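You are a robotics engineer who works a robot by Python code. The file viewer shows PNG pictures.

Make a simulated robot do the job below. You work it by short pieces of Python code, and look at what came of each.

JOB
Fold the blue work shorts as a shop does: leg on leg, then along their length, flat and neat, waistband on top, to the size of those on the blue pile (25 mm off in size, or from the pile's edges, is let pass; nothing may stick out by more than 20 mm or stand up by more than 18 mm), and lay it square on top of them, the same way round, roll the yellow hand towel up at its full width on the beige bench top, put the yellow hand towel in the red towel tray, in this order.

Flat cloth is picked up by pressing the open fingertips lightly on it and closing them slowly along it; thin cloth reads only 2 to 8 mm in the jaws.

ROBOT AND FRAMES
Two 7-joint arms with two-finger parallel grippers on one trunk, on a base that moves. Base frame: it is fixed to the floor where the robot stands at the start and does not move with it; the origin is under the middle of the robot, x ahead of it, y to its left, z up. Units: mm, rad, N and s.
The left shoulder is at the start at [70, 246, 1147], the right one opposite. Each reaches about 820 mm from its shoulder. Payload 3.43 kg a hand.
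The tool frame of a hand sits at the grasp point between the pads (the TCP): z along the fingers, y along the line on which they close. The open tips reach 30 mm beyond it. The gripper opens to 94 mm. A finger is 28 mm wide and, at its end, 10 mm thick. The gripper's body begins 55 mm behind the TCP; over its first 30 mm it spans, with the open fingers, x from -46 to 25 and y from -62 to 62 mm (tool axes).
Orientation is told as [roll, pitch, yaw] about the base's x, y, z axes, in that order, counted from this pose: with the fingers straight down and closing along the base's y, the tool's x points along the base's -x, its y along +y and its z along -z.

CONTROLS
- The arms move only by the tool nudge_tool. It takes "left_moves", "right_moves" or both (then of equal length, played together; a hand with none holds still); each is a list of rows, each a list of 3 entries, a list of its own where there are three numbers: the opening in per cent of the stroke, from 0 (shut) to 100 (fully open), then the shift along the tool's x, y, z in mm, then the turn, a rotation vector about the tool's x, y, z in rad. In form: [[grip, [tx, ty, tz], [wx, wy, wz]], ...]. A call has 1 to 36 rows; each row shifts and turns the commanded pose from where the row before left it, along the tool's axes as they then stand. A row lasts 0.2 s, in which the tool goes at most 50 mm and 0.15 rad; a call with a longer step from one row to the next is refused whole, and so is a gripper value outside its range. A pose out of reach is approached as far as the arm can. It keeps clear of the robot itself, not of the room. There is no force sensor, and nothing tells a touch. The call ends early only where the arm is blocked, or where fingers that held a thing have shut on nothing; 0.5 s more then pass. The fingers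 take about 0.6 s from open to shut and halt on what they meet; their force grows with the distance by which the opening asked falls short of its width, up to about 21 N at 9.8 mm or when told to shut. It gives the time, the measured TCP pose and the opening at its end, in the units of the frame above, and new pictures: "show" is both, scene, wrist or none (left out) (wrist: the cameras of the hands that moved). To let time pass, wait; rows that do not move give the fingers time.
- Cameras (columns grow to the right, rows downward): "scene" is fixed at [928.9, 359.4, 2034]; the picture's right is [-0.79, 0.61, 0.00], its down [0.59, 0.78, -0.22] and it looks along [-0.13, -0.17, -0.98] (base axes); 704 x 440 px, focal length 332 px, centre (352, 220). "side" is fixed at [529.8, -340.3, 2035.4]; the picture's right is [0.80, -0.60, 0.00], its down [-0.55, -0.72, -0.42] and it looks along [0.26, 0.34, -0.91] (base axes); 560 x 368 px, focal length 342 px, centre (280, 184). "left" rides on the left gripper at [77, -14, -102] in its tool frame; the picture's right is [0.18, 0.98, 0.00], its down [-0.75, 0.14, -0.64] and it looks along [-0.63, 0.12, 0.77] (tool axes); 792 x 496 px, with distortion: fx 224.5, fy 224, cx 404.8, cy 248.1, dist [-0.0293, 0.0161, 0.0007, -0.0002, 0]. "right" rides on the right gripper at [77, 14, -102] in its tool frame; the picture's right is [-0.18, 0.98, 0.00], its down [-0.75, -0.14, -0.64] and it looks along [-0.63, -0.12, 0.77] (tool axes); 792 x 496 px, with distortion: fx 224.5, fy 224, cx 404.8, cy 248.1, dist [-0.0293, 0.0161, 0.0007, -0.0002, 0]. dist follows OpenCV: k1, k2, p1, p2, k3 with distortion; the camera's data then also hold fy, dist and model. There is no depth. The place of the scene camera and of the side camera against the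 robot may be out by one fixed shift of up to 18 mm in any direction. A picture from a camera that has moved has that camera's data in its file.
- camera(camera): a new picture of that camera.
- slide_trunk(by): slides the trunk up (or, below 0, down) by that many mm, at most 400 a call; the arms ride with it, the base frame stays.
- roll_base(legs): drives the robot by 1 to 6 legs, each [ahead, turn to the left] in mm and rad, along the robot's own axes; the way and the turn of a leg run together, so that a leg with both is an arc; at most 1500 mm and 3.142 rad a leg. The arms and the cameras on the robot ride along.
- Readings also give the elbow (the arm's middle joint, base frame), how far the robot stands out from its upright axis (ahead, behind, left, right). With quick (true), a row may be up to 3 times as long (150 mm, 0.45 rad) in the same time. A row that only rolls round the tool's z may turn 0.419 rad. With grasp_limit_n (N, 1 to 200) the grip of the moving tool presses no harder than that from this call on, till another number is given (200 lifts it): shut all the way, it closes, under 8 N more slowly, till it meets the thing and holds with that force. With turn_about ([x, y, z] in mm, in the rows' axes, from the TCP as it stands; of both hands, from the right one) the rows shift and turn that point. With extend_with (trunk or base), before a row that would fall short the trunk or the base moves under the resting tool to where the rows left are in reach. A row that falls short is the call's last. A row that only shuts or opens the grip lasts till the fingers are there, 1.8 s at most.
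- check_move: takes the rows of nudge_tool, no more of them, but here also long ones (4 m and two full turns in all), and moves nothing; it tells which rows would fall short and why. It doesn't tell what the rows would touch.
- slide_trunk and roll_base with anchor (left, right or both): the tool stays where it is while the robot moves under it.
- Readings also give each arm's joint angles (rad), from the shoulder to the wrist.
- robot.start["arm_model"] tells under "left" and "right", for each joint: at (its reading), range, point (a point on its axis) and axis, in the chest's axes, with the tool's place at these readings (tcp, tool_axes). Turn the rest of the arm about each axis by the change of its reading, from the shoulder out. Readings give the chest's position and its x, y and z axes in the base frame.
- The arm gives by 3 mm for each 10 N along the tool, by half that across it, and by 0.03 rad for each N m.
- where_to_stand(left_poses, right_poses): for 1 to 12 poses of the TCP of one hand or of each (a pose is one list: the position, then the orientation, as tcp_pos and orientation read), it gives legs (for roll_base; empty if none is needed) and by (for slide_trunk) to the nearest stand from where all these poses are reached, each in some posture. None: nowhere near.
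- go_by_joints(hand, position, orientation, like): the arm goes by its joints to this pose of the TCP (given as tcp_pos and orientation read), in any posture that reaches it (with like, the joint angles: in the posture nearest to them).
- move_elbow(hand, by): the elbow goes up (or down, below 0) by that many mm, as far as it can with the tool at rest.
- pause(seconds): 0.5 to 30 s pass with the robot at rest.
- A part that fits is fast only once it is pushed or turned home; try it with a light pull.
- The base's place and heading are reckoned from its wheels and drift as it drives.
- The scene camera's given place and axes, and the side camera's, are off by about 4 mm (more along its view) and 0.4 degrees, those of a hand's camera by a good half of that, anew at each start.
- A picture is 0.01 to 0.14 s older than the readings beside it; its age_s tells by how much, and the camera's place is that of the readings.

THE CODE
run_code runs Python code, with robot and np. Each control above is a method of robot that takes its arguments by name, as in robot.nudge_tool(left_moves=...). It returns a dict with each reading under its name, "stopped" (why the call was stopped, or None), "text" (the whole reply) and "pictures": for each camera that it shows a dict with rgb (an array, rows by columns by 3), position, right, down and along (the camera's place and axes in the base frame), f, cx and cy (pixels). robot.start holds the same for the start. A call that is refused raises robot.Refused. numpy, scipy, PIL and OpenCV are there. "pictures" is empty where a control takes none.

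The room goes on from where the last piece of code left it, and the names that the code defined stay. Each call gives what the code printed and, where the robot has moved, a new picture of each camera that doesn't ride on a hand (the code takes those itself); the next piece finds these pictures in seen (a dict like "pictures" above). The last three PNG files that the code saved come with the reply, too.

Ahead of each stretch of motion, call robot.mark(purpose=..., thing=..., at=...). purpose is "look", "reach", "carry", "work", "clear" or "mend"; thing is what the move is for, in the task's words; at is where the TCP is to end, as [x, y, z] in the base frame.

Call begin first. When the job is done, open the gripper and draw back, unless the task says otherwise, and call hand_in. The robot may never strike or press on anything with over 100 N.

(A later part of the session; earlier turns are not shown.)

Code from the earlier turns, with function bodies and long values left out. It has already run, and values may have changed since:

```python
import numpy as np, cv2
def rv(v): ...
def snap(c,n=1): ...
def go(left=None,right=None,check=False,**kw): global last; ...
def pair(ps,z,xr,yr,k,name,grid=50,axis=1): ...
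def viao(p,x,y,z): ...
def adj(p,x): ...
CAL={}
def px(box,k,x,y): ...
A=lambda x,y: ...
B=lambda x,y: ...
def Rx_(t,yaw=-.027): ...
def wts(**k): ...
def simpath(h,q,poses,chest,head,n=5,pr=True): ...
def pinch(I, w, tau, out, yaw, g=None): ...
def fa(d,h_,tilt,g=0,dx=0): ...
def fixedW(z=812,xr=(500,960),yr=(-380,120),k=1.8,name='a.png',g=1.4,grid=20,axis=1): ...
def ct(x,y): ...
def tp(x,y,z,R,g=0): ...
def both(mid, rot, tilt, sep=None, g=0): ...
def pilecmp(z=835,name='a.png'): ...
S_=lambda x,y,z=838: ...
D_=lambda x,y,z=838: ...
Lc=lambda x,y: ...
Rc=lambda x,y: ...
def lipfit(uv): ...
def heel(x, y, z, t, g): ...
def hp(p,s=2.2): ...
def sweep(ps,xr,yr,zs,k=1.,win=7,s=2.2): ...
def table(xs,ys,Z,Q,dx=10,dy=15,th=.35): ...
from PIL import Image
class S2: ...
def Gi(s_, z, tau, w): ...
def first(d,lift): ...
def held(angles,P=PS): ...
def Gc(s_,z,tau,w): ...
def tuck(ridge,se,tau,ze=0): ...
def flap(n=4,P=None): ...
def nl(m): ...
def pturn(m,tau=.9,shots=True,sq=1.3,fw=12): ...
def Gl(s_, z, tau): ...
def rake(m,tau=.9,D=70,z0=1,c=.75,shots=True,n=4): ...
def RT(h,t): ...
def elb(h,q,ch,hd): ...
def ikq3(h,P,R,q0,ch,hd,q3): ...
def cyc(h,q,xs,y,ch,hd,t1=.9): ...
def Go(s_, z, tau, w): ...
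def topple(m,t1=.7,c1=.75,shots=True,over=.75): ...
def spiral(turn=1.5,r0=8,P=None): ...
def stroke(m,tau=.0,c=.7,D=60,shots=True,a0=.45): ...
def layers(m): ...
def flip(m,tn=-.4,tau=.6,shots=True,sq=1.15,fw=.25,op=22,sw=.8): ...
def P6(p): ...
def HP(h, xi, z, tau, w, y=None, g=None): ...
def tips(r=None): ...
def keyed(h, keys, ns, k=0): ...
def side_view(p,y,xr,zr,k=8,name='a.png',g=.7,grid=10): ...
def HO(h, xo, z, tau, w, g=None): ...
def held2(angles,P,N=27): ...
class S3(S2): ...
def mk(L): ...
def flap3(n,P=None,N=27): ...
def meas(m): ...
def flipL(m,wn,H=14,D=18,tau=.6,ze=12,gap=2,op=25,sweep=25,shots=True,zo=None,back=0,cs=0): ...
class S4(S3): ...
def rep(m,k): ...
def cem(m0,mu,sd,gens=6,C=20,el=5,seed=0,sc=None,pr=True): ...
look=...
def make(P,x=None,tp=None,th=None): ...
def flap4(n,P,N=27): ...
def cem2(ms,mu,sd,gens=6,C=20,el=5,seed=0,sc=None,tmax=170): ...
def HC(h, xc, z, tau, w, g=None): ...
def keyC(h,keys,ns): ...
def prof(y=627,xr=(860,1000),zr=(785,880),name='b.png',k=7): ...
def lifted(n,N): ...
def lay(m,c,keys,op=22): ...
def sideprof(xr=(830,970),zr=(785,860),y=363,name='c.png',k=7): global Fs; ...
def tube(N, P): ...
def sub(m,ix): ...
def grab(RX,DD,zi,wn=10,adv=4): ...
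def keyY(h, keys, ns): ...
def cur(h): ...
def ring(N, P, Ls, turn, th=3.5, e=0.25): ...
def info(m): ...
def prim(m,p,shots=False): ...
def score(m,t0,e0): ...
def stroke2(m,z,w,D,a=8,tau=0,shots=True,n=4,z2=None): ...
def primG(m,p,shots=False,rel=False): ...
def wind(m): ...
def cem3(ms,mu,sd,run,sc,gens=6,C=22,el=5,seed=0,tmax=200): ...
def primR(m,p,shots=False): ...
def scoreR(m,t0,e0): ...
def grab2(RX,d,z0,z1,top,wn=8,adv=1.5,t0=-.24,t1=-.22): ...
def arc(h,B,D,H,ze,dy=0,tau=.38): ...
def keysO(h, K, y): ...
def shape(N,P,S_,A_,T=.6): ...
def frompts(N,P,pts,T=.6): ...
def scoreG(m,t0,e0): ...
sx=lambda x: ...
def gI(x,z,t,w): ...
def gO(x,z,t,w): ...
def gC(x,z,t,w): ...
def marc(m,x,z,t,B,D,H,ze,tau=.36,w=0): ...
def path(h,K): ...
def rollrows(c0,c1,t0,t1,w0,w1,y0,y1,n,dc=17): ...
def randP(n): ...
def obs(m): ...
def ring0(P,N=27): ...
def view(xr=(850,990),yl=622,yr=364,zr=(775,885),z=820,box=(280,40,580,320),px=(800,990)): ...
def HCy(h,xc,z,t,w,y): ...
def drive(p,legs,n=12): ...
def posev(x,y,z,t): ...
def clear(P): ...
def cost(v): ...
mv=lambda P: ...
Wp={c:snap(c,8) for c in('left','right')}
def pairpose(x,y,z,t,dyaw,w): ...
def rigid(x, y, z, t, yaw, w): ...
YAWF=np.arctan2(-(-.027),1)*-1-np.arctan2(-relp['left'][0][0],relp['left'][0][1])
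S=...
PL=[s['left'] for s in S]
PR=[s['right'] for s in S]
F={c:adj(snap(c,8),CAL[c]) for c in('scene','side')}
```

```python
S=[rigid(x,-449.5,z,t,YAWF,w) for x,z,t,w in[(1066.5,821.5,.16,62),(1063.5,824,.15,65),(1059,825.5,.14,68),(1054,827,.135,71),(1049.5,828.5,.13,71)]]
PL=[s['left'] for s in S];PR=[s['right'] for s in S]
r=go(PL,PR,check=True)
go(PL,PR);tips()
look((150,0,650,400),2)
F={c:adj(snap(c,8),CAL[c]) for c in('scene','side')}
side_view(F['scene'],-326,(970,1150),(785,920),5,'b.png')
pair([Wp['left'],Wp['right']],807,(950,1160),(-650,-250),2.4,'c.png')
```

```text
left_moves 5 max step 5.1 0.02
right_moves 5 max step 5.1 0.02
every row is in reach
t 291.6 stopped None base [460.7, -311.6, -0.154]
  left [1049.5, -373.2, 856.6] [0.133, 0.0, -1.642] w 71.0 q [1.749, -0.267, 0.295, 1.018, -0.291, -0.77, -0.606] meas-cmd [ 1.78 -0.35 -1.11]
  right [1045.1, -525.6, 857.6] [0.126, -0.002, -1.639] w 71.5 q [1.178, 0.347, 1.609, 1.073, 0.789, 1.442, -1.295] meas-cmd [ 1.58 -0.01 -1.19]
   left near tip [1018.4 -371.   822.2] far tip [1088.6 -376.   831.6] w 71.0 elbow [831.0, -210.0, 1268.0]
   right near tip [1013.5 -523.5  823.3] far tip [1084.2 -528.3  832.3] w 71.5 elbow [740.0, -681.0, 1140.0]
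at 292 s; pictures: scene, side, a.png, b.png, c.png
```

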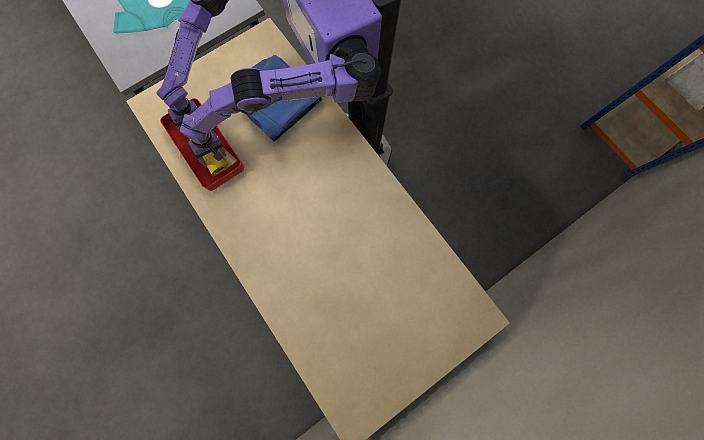

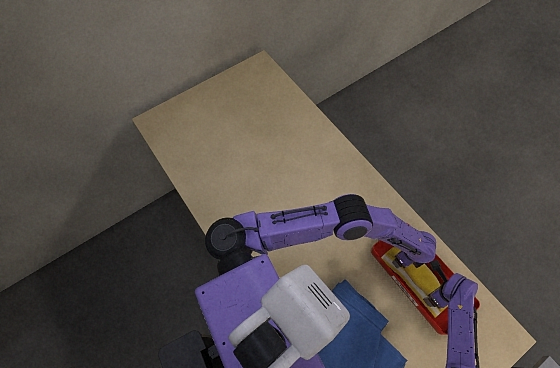

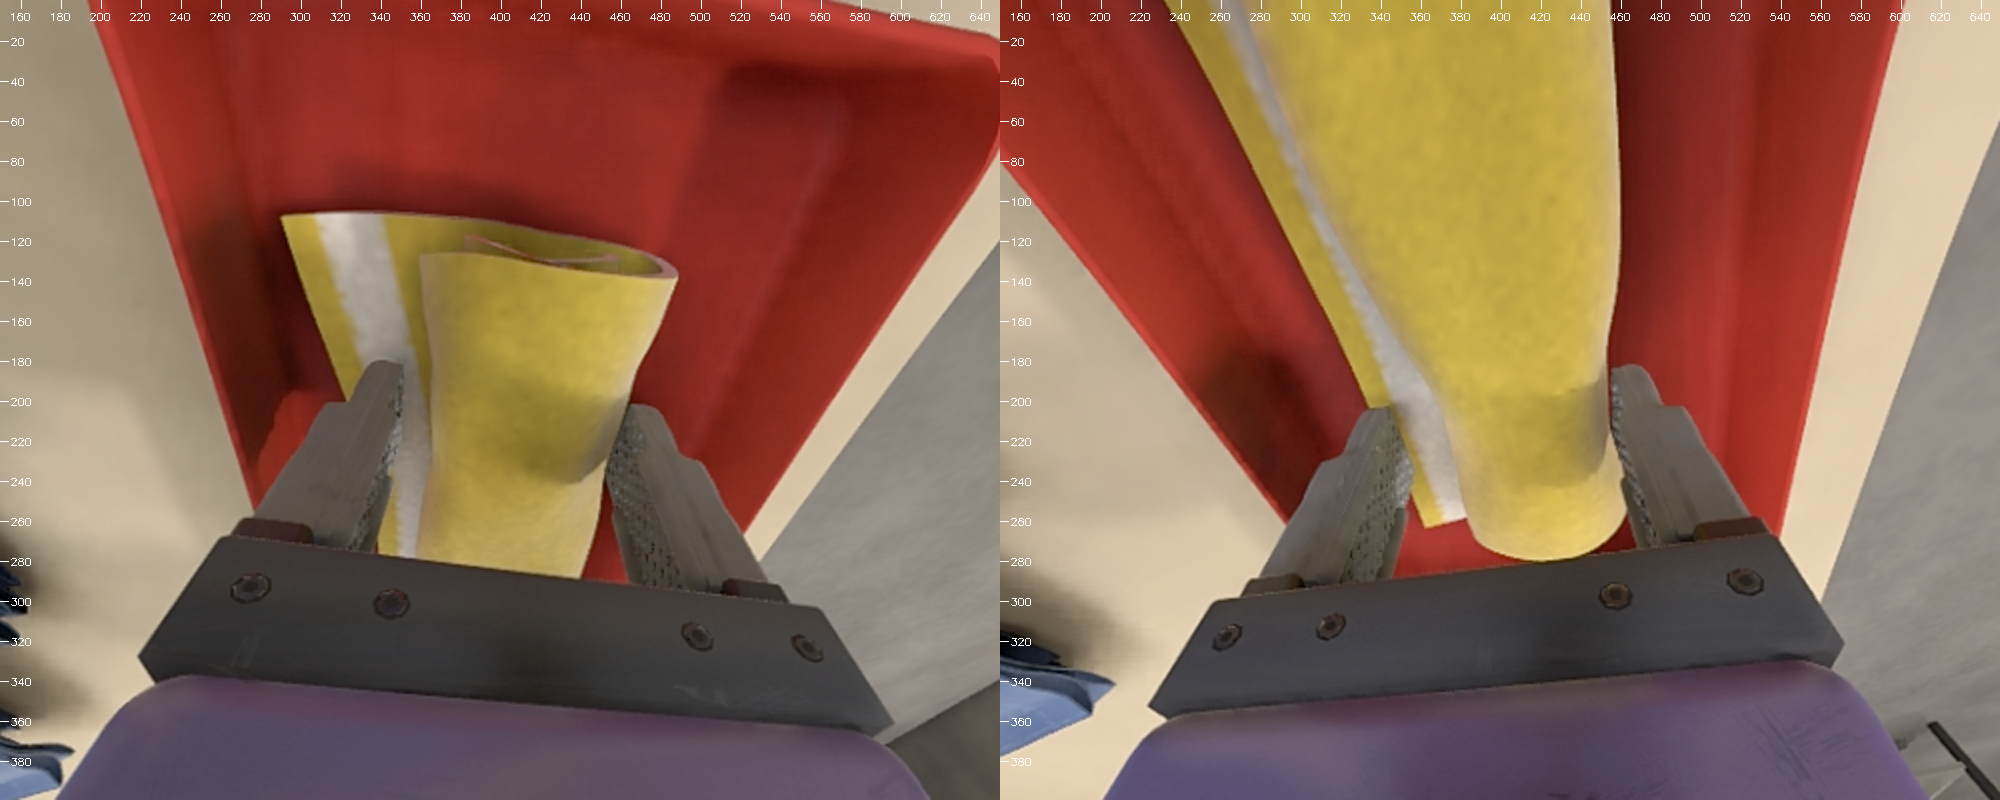

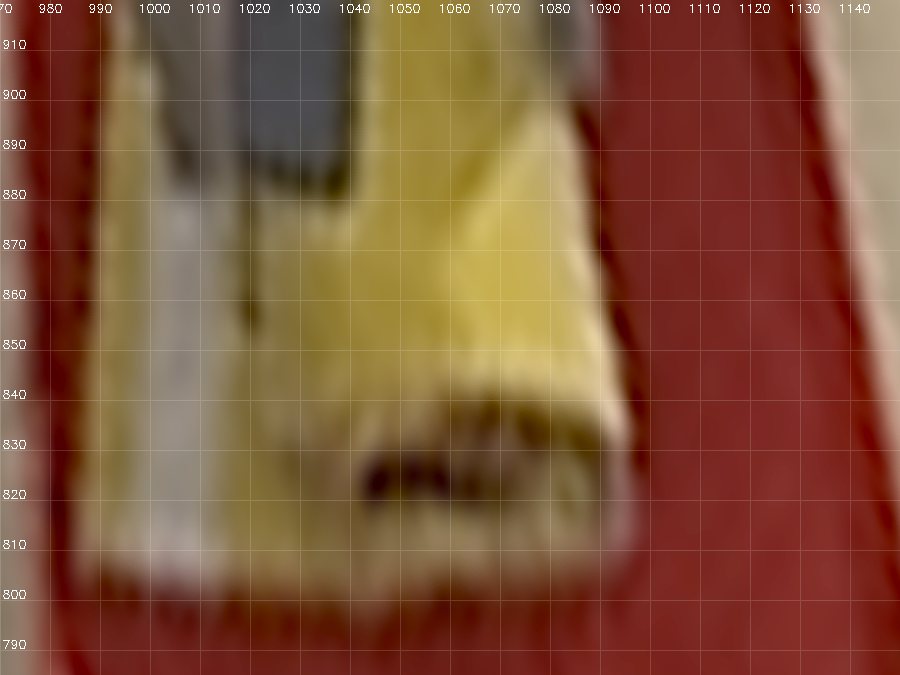

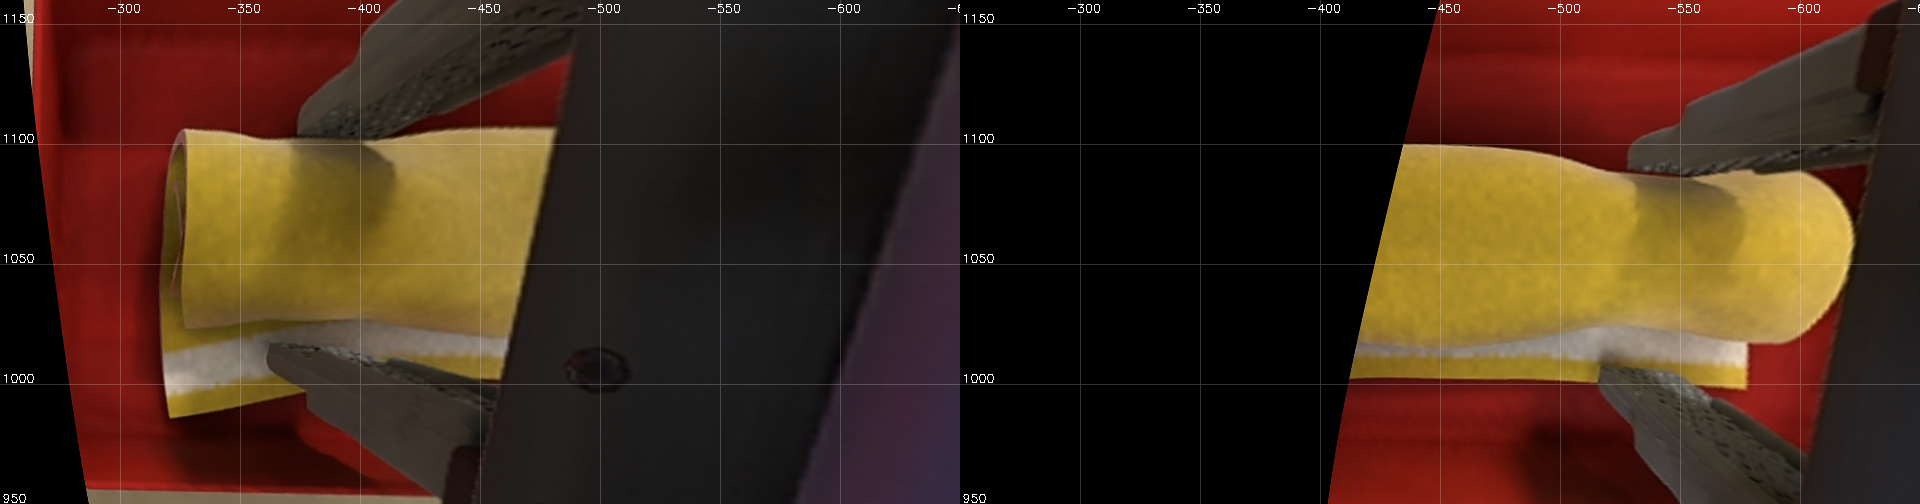

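```python
print(Wp['left']['position'],Wp['right']['position'])
a=side_view(Wp['right'],-580,(970,1150),(790,890),5,None)
b=side_view(Wp['right'],-586,(970,1150),(790,890),5,None)
Image.fromarray(np.hstack([a,b])).save('a.png')
ims=[np.uint8(255*(Wp[c]['rgb']/255.)**.6) for c in('left','right')]
Image.fromarray(np.hstack(ims)).resize((1980,620),Image.LANCZOS).save('b.png')
pair([F['side'],F['scene']],830,(950,1160),(-650,-250),2.4,'c.png')
```

```text
[1027.2 -293.5  956.2] [1052.1 -449.7  959.9]
at 292 s; pictures: a.png, b.png, c.png
```

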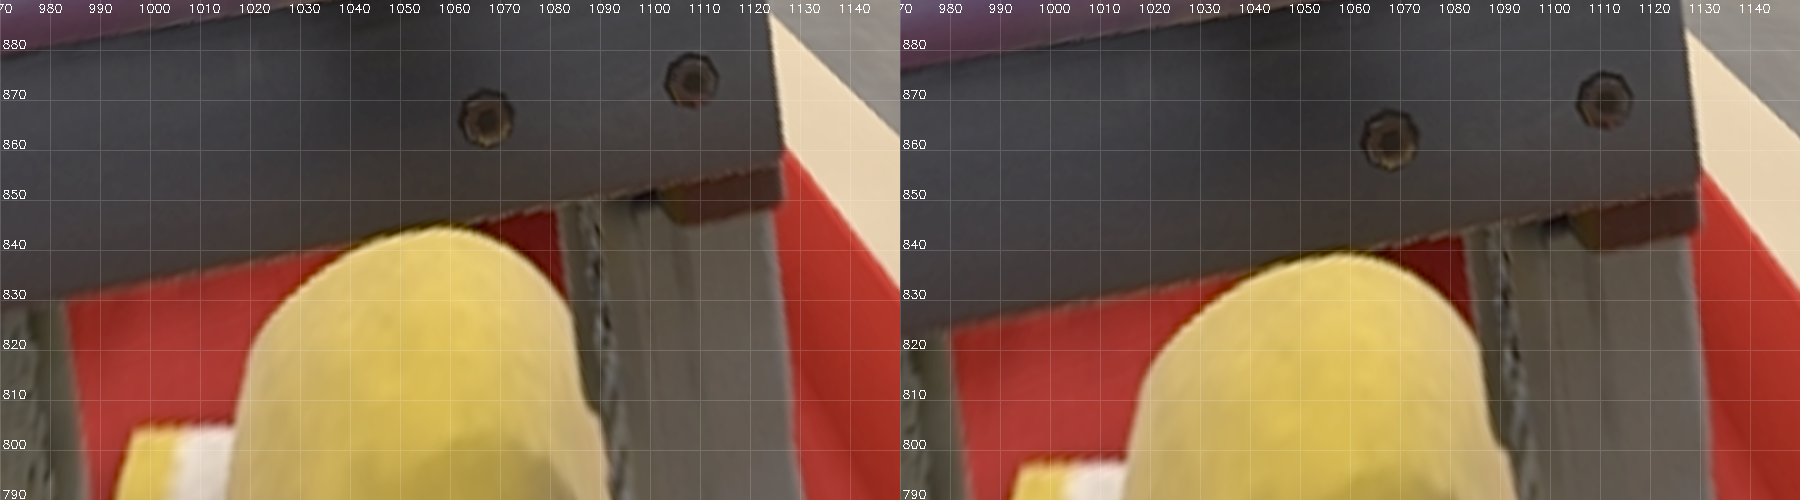

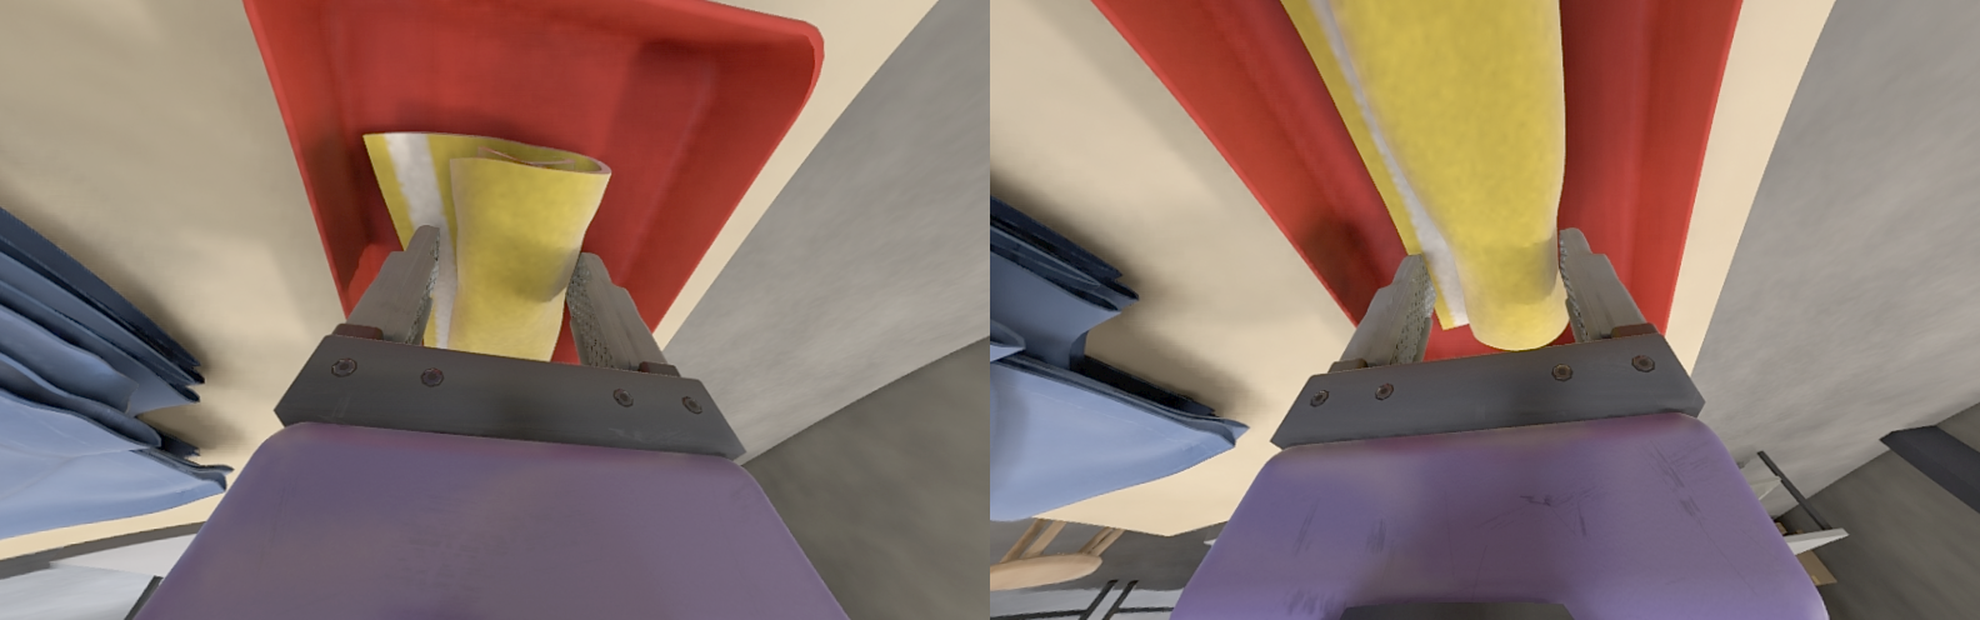

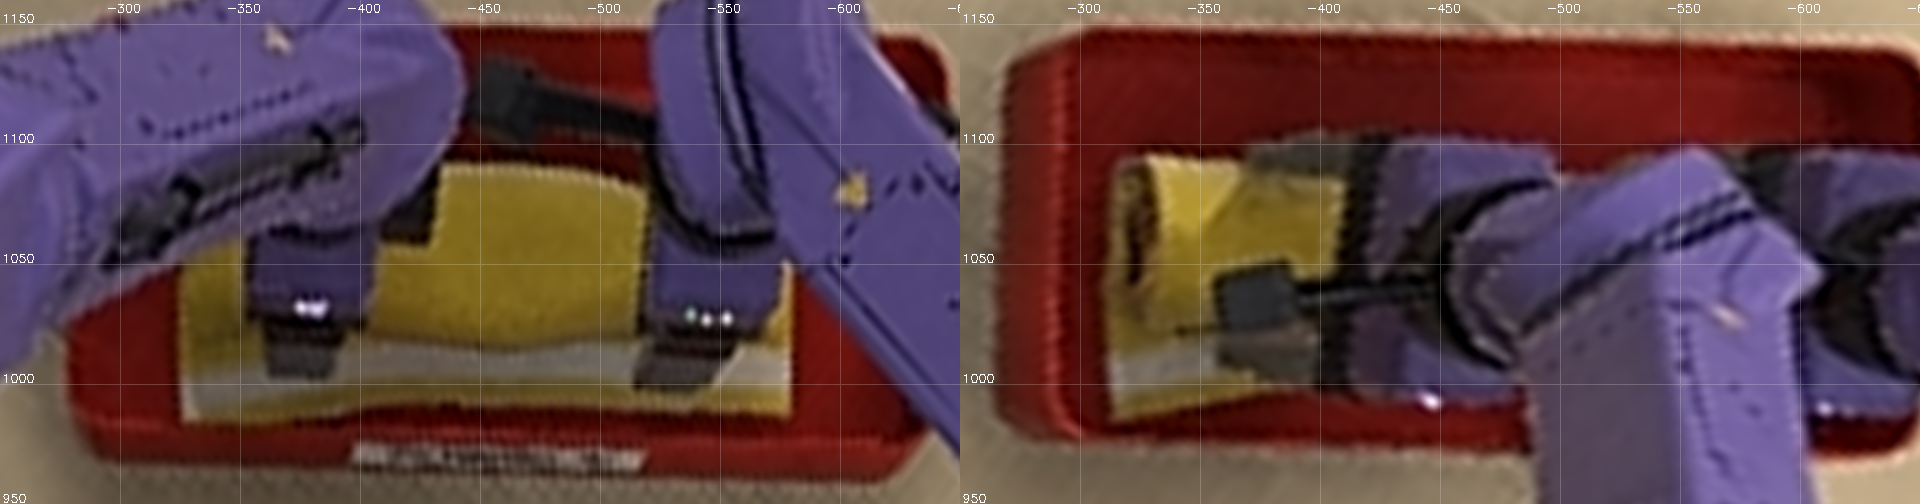

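```python
robot.mark(purpose="clear",thing="yellow hand towel",at=[968,-449.5,1036])
S=[rigid(x,-449.5,z,t,YAWF,w) for x,z,t,w in[(1052,832,.125,76),(1053,845,.115,80),(1052,870,.1,84),(1046,905,.08,90),(1032,945,.06,94),(1010,980,.05,94),(985,1000,.05,94),(970,1006,.05,94)]]
PL=[s['left'] for s in S];PR=[s['right'] for s in S]
r=go(PL,PR,check=True)
if 'every row is in reach' in r['text']:
    go(PL,PR);tips()
    look((150,0,750,400),1.65)
    F={c:adj(snap(c,8),CAL[c]) for c in('scene','side')}
    pair([F['side'],F['scene']],820,(950,1160),(-650,-250),2.4,'b.png')
    pair([Wp['left'],Wp['right']],820,(950,1160),(-650,-250),2.4,'c.png')
```

```text
left_moves 8 max step 42.3 0.02
right_moves 8 max step 42.2 0.02
every row is in reach
t 293.7 stopped None base [460.7, -311.6, -0.154]
  left [972.5, -373.5, 1035.1] [0.052, 0.002, -1.642] w 94.1 q [2.349, -0.162, 0.499, 1.552, -0.134, -0.939, -0.51] meas-cmd [ 1.92 -0.48 -0.59]
  right [968.7, -526.0, 1035.2] [0.052, 0.004, -1.639] w 94.1 q [1.464, 0.642, 1.644, 1.649, 0.845, 1.885, -1.26] meas-cmd [ 2.27 -0.23 -1.03]
   left near tip [ 927.2 -370.2 1002.7] far tip [1020.9 -376.9 1007.6] w 94.1 elbow [778.0, -178.0, 1427.0]
   right near tip [ 923.4 -522.8 1002.8] far tip [1017.1 -529.2 1007.7] w 94.1 elbow [714.0, -757.0, 1222.0]
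at 294 s; pictures: scene, side, a.png, b.png, c.png
```

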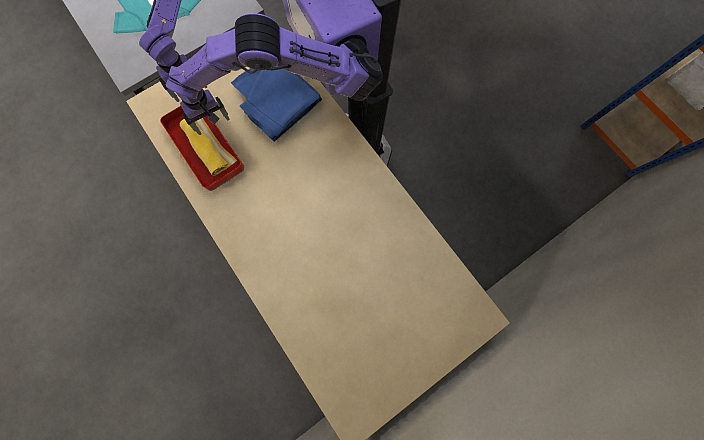

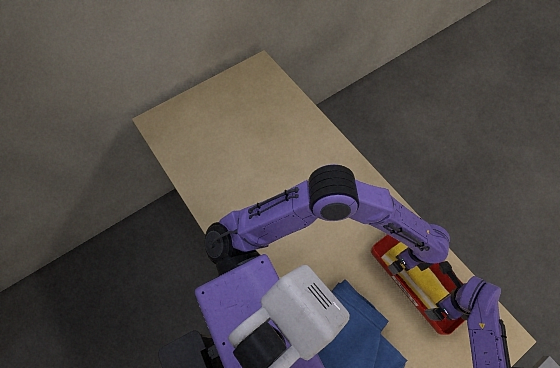

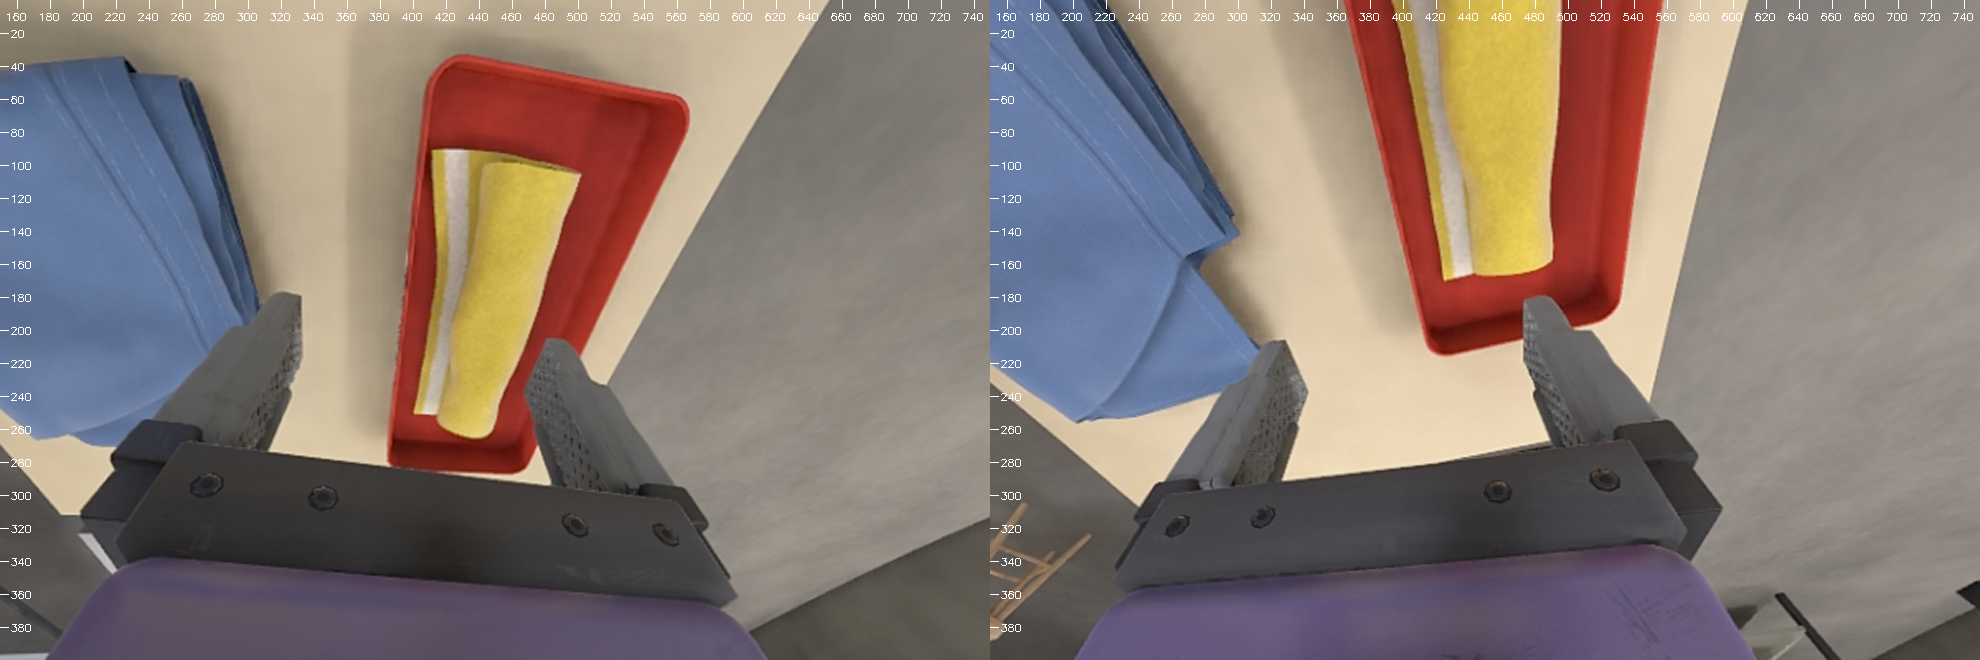

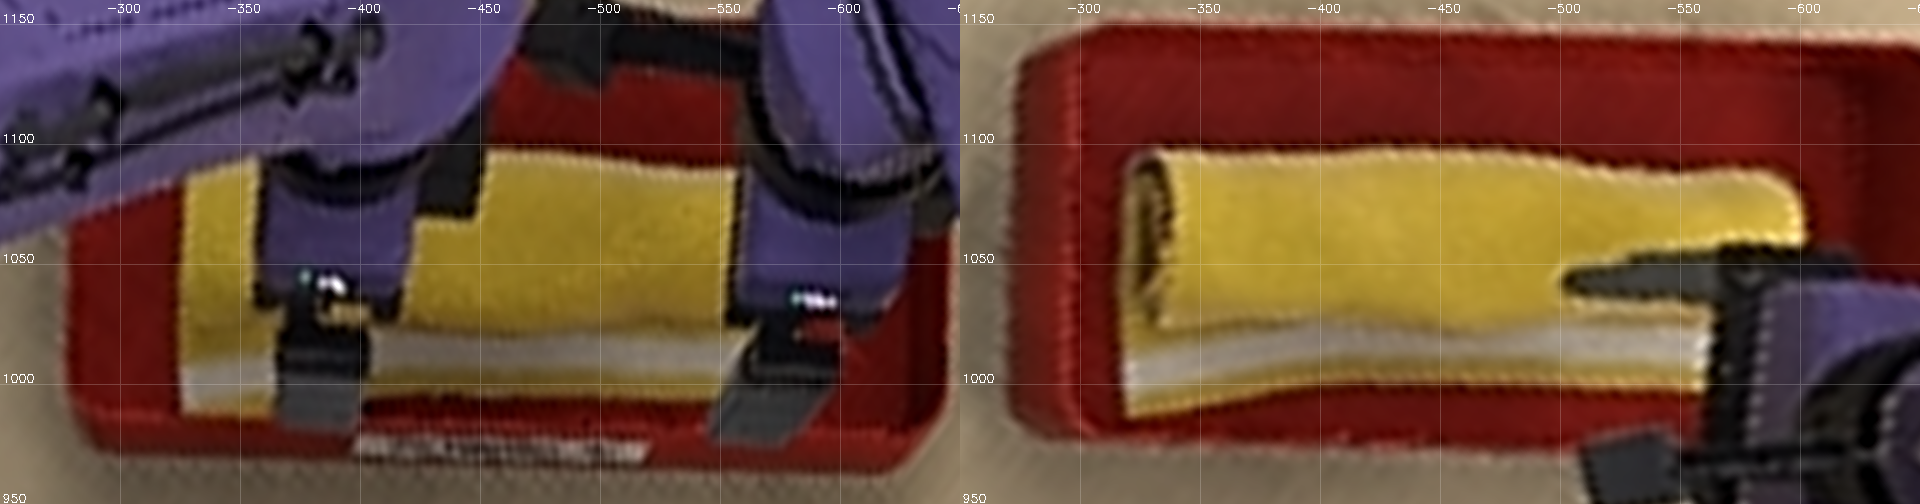

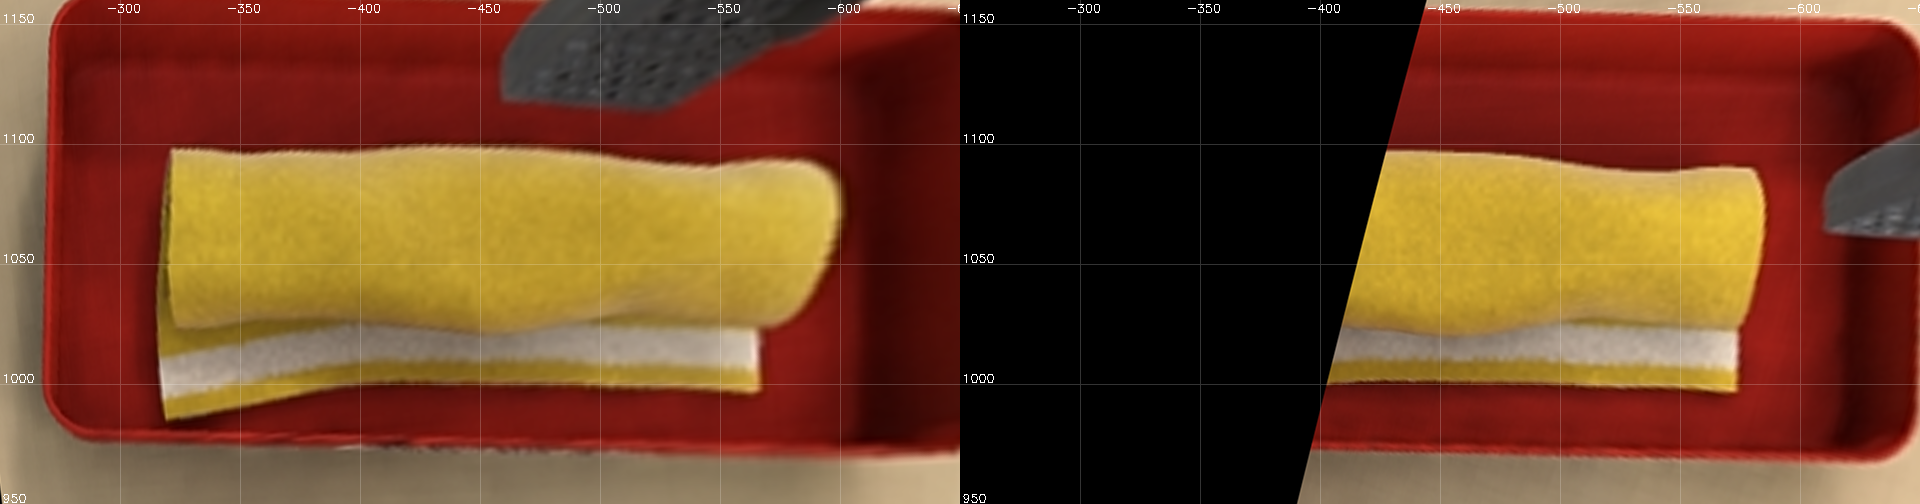

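```python
F={c:adj(snap(c,8),CAL[c]) for c in('scene','side')}
pair([F['scene'],F['side']],850,(500,920),(-690,-240),2,'a.png')
ims=[np.uint8(255*(Wp[c]['rgb']/255.)**.8) for c in('left','right')]
Image.fromarray(np.hstack(ims)).resize((1980,620),Image.LANCZOS).save('b.png')
side_view(F['scene'],-324,(970,1150),(785,900),5,'c.png')
```

```text
at 294 s; pictures: a.png, b.png, c.png
```

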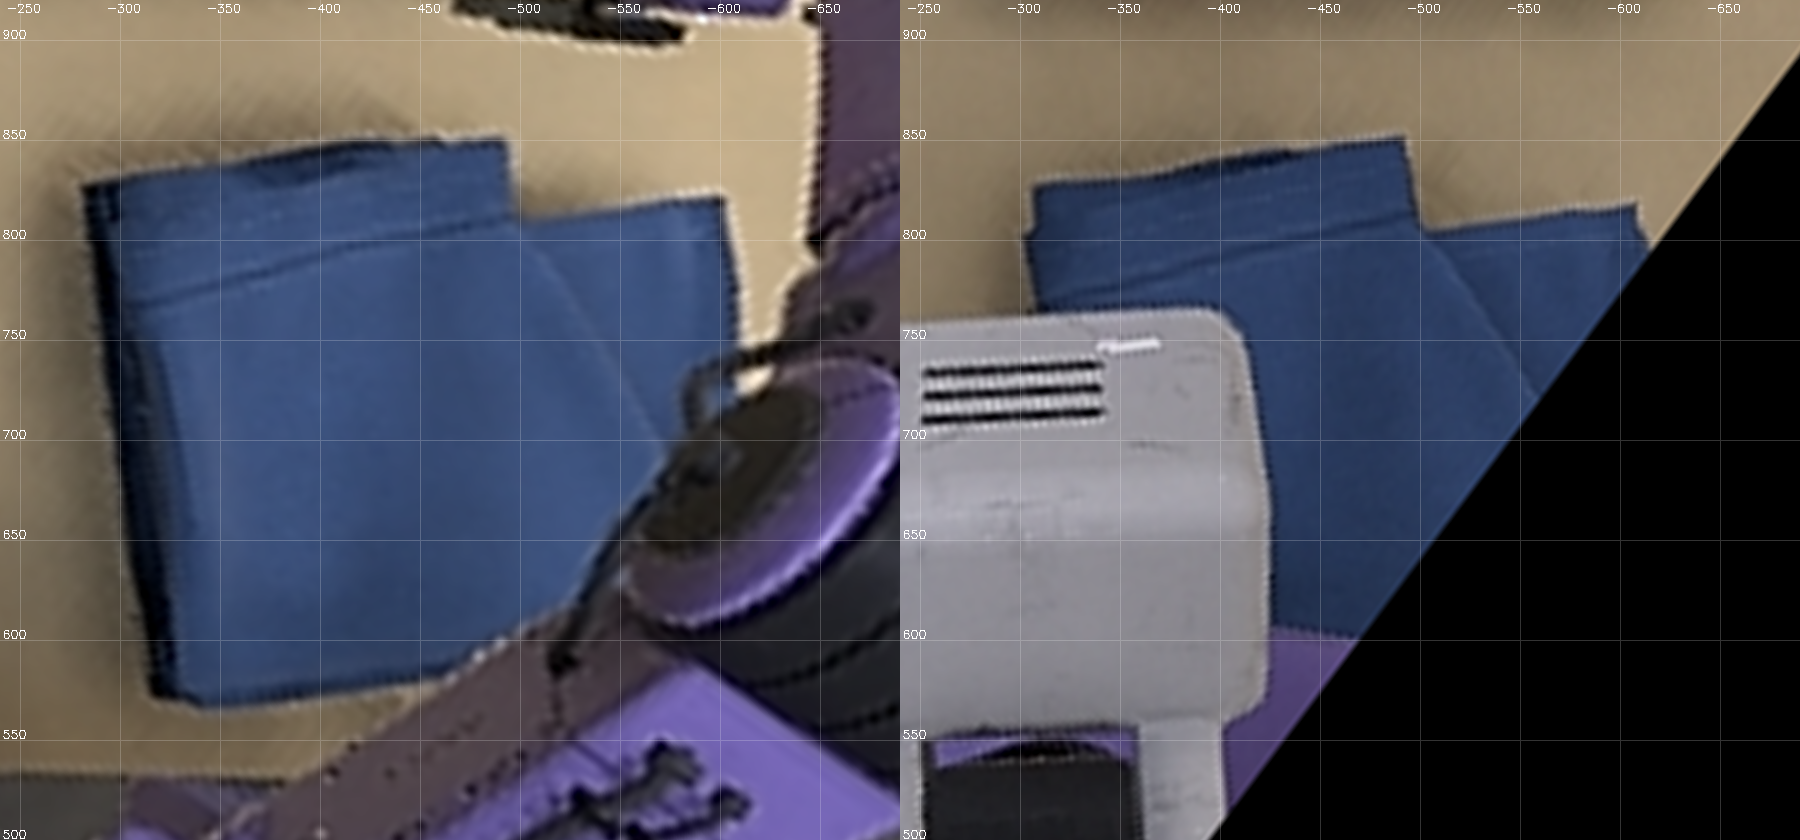

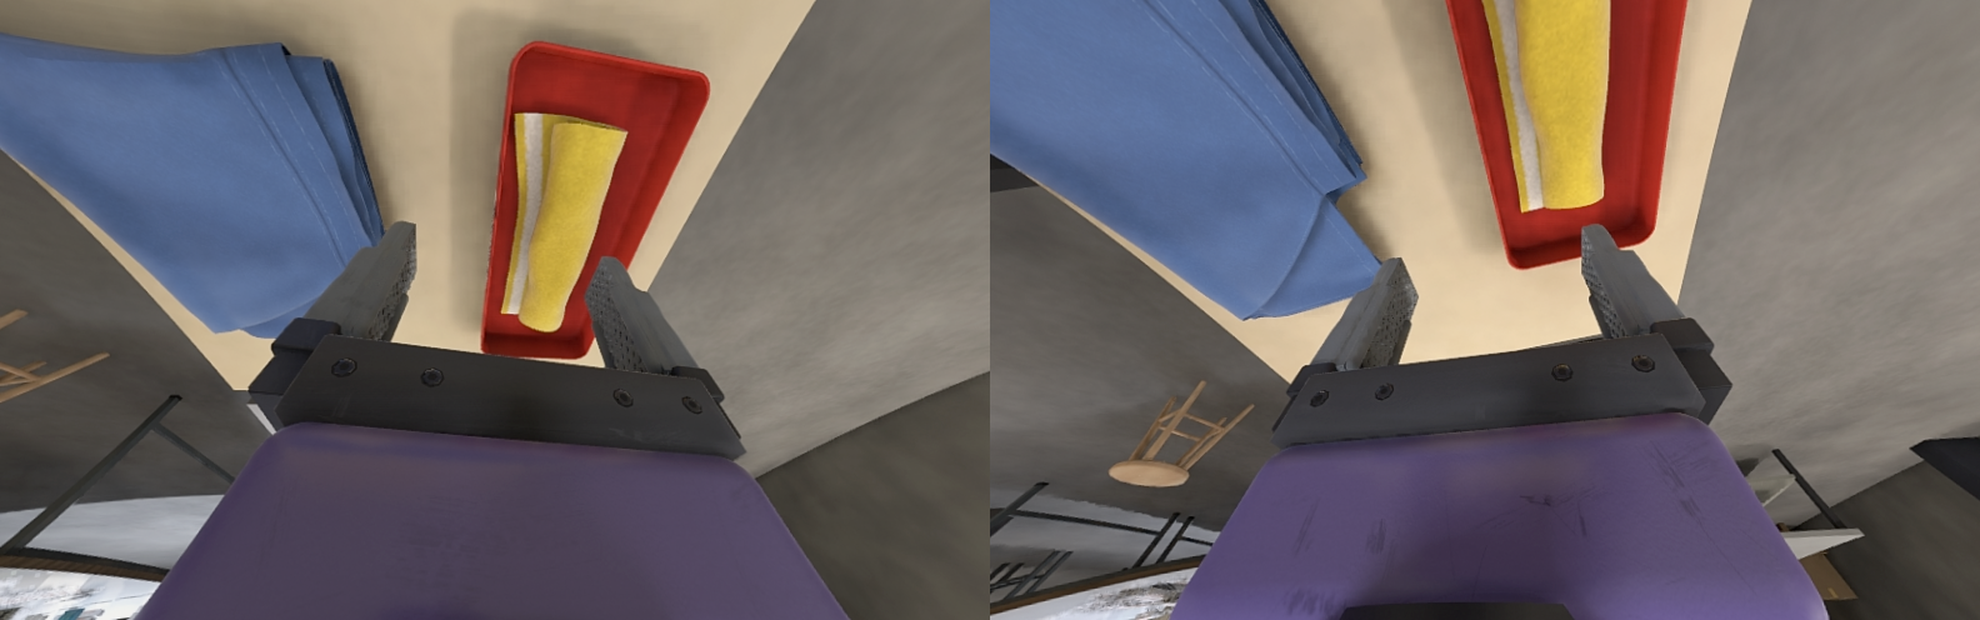

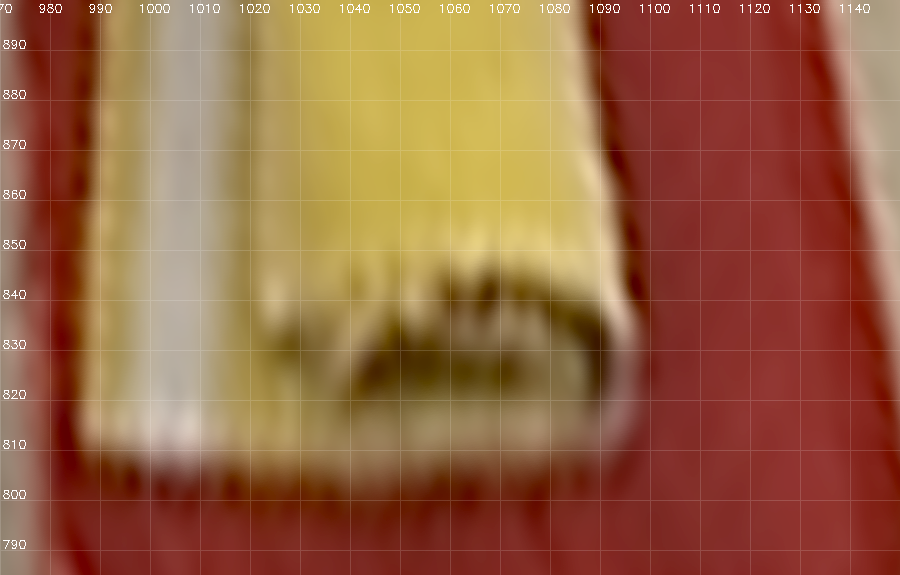

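Request:
hand_in()

```text
Handed in.
```

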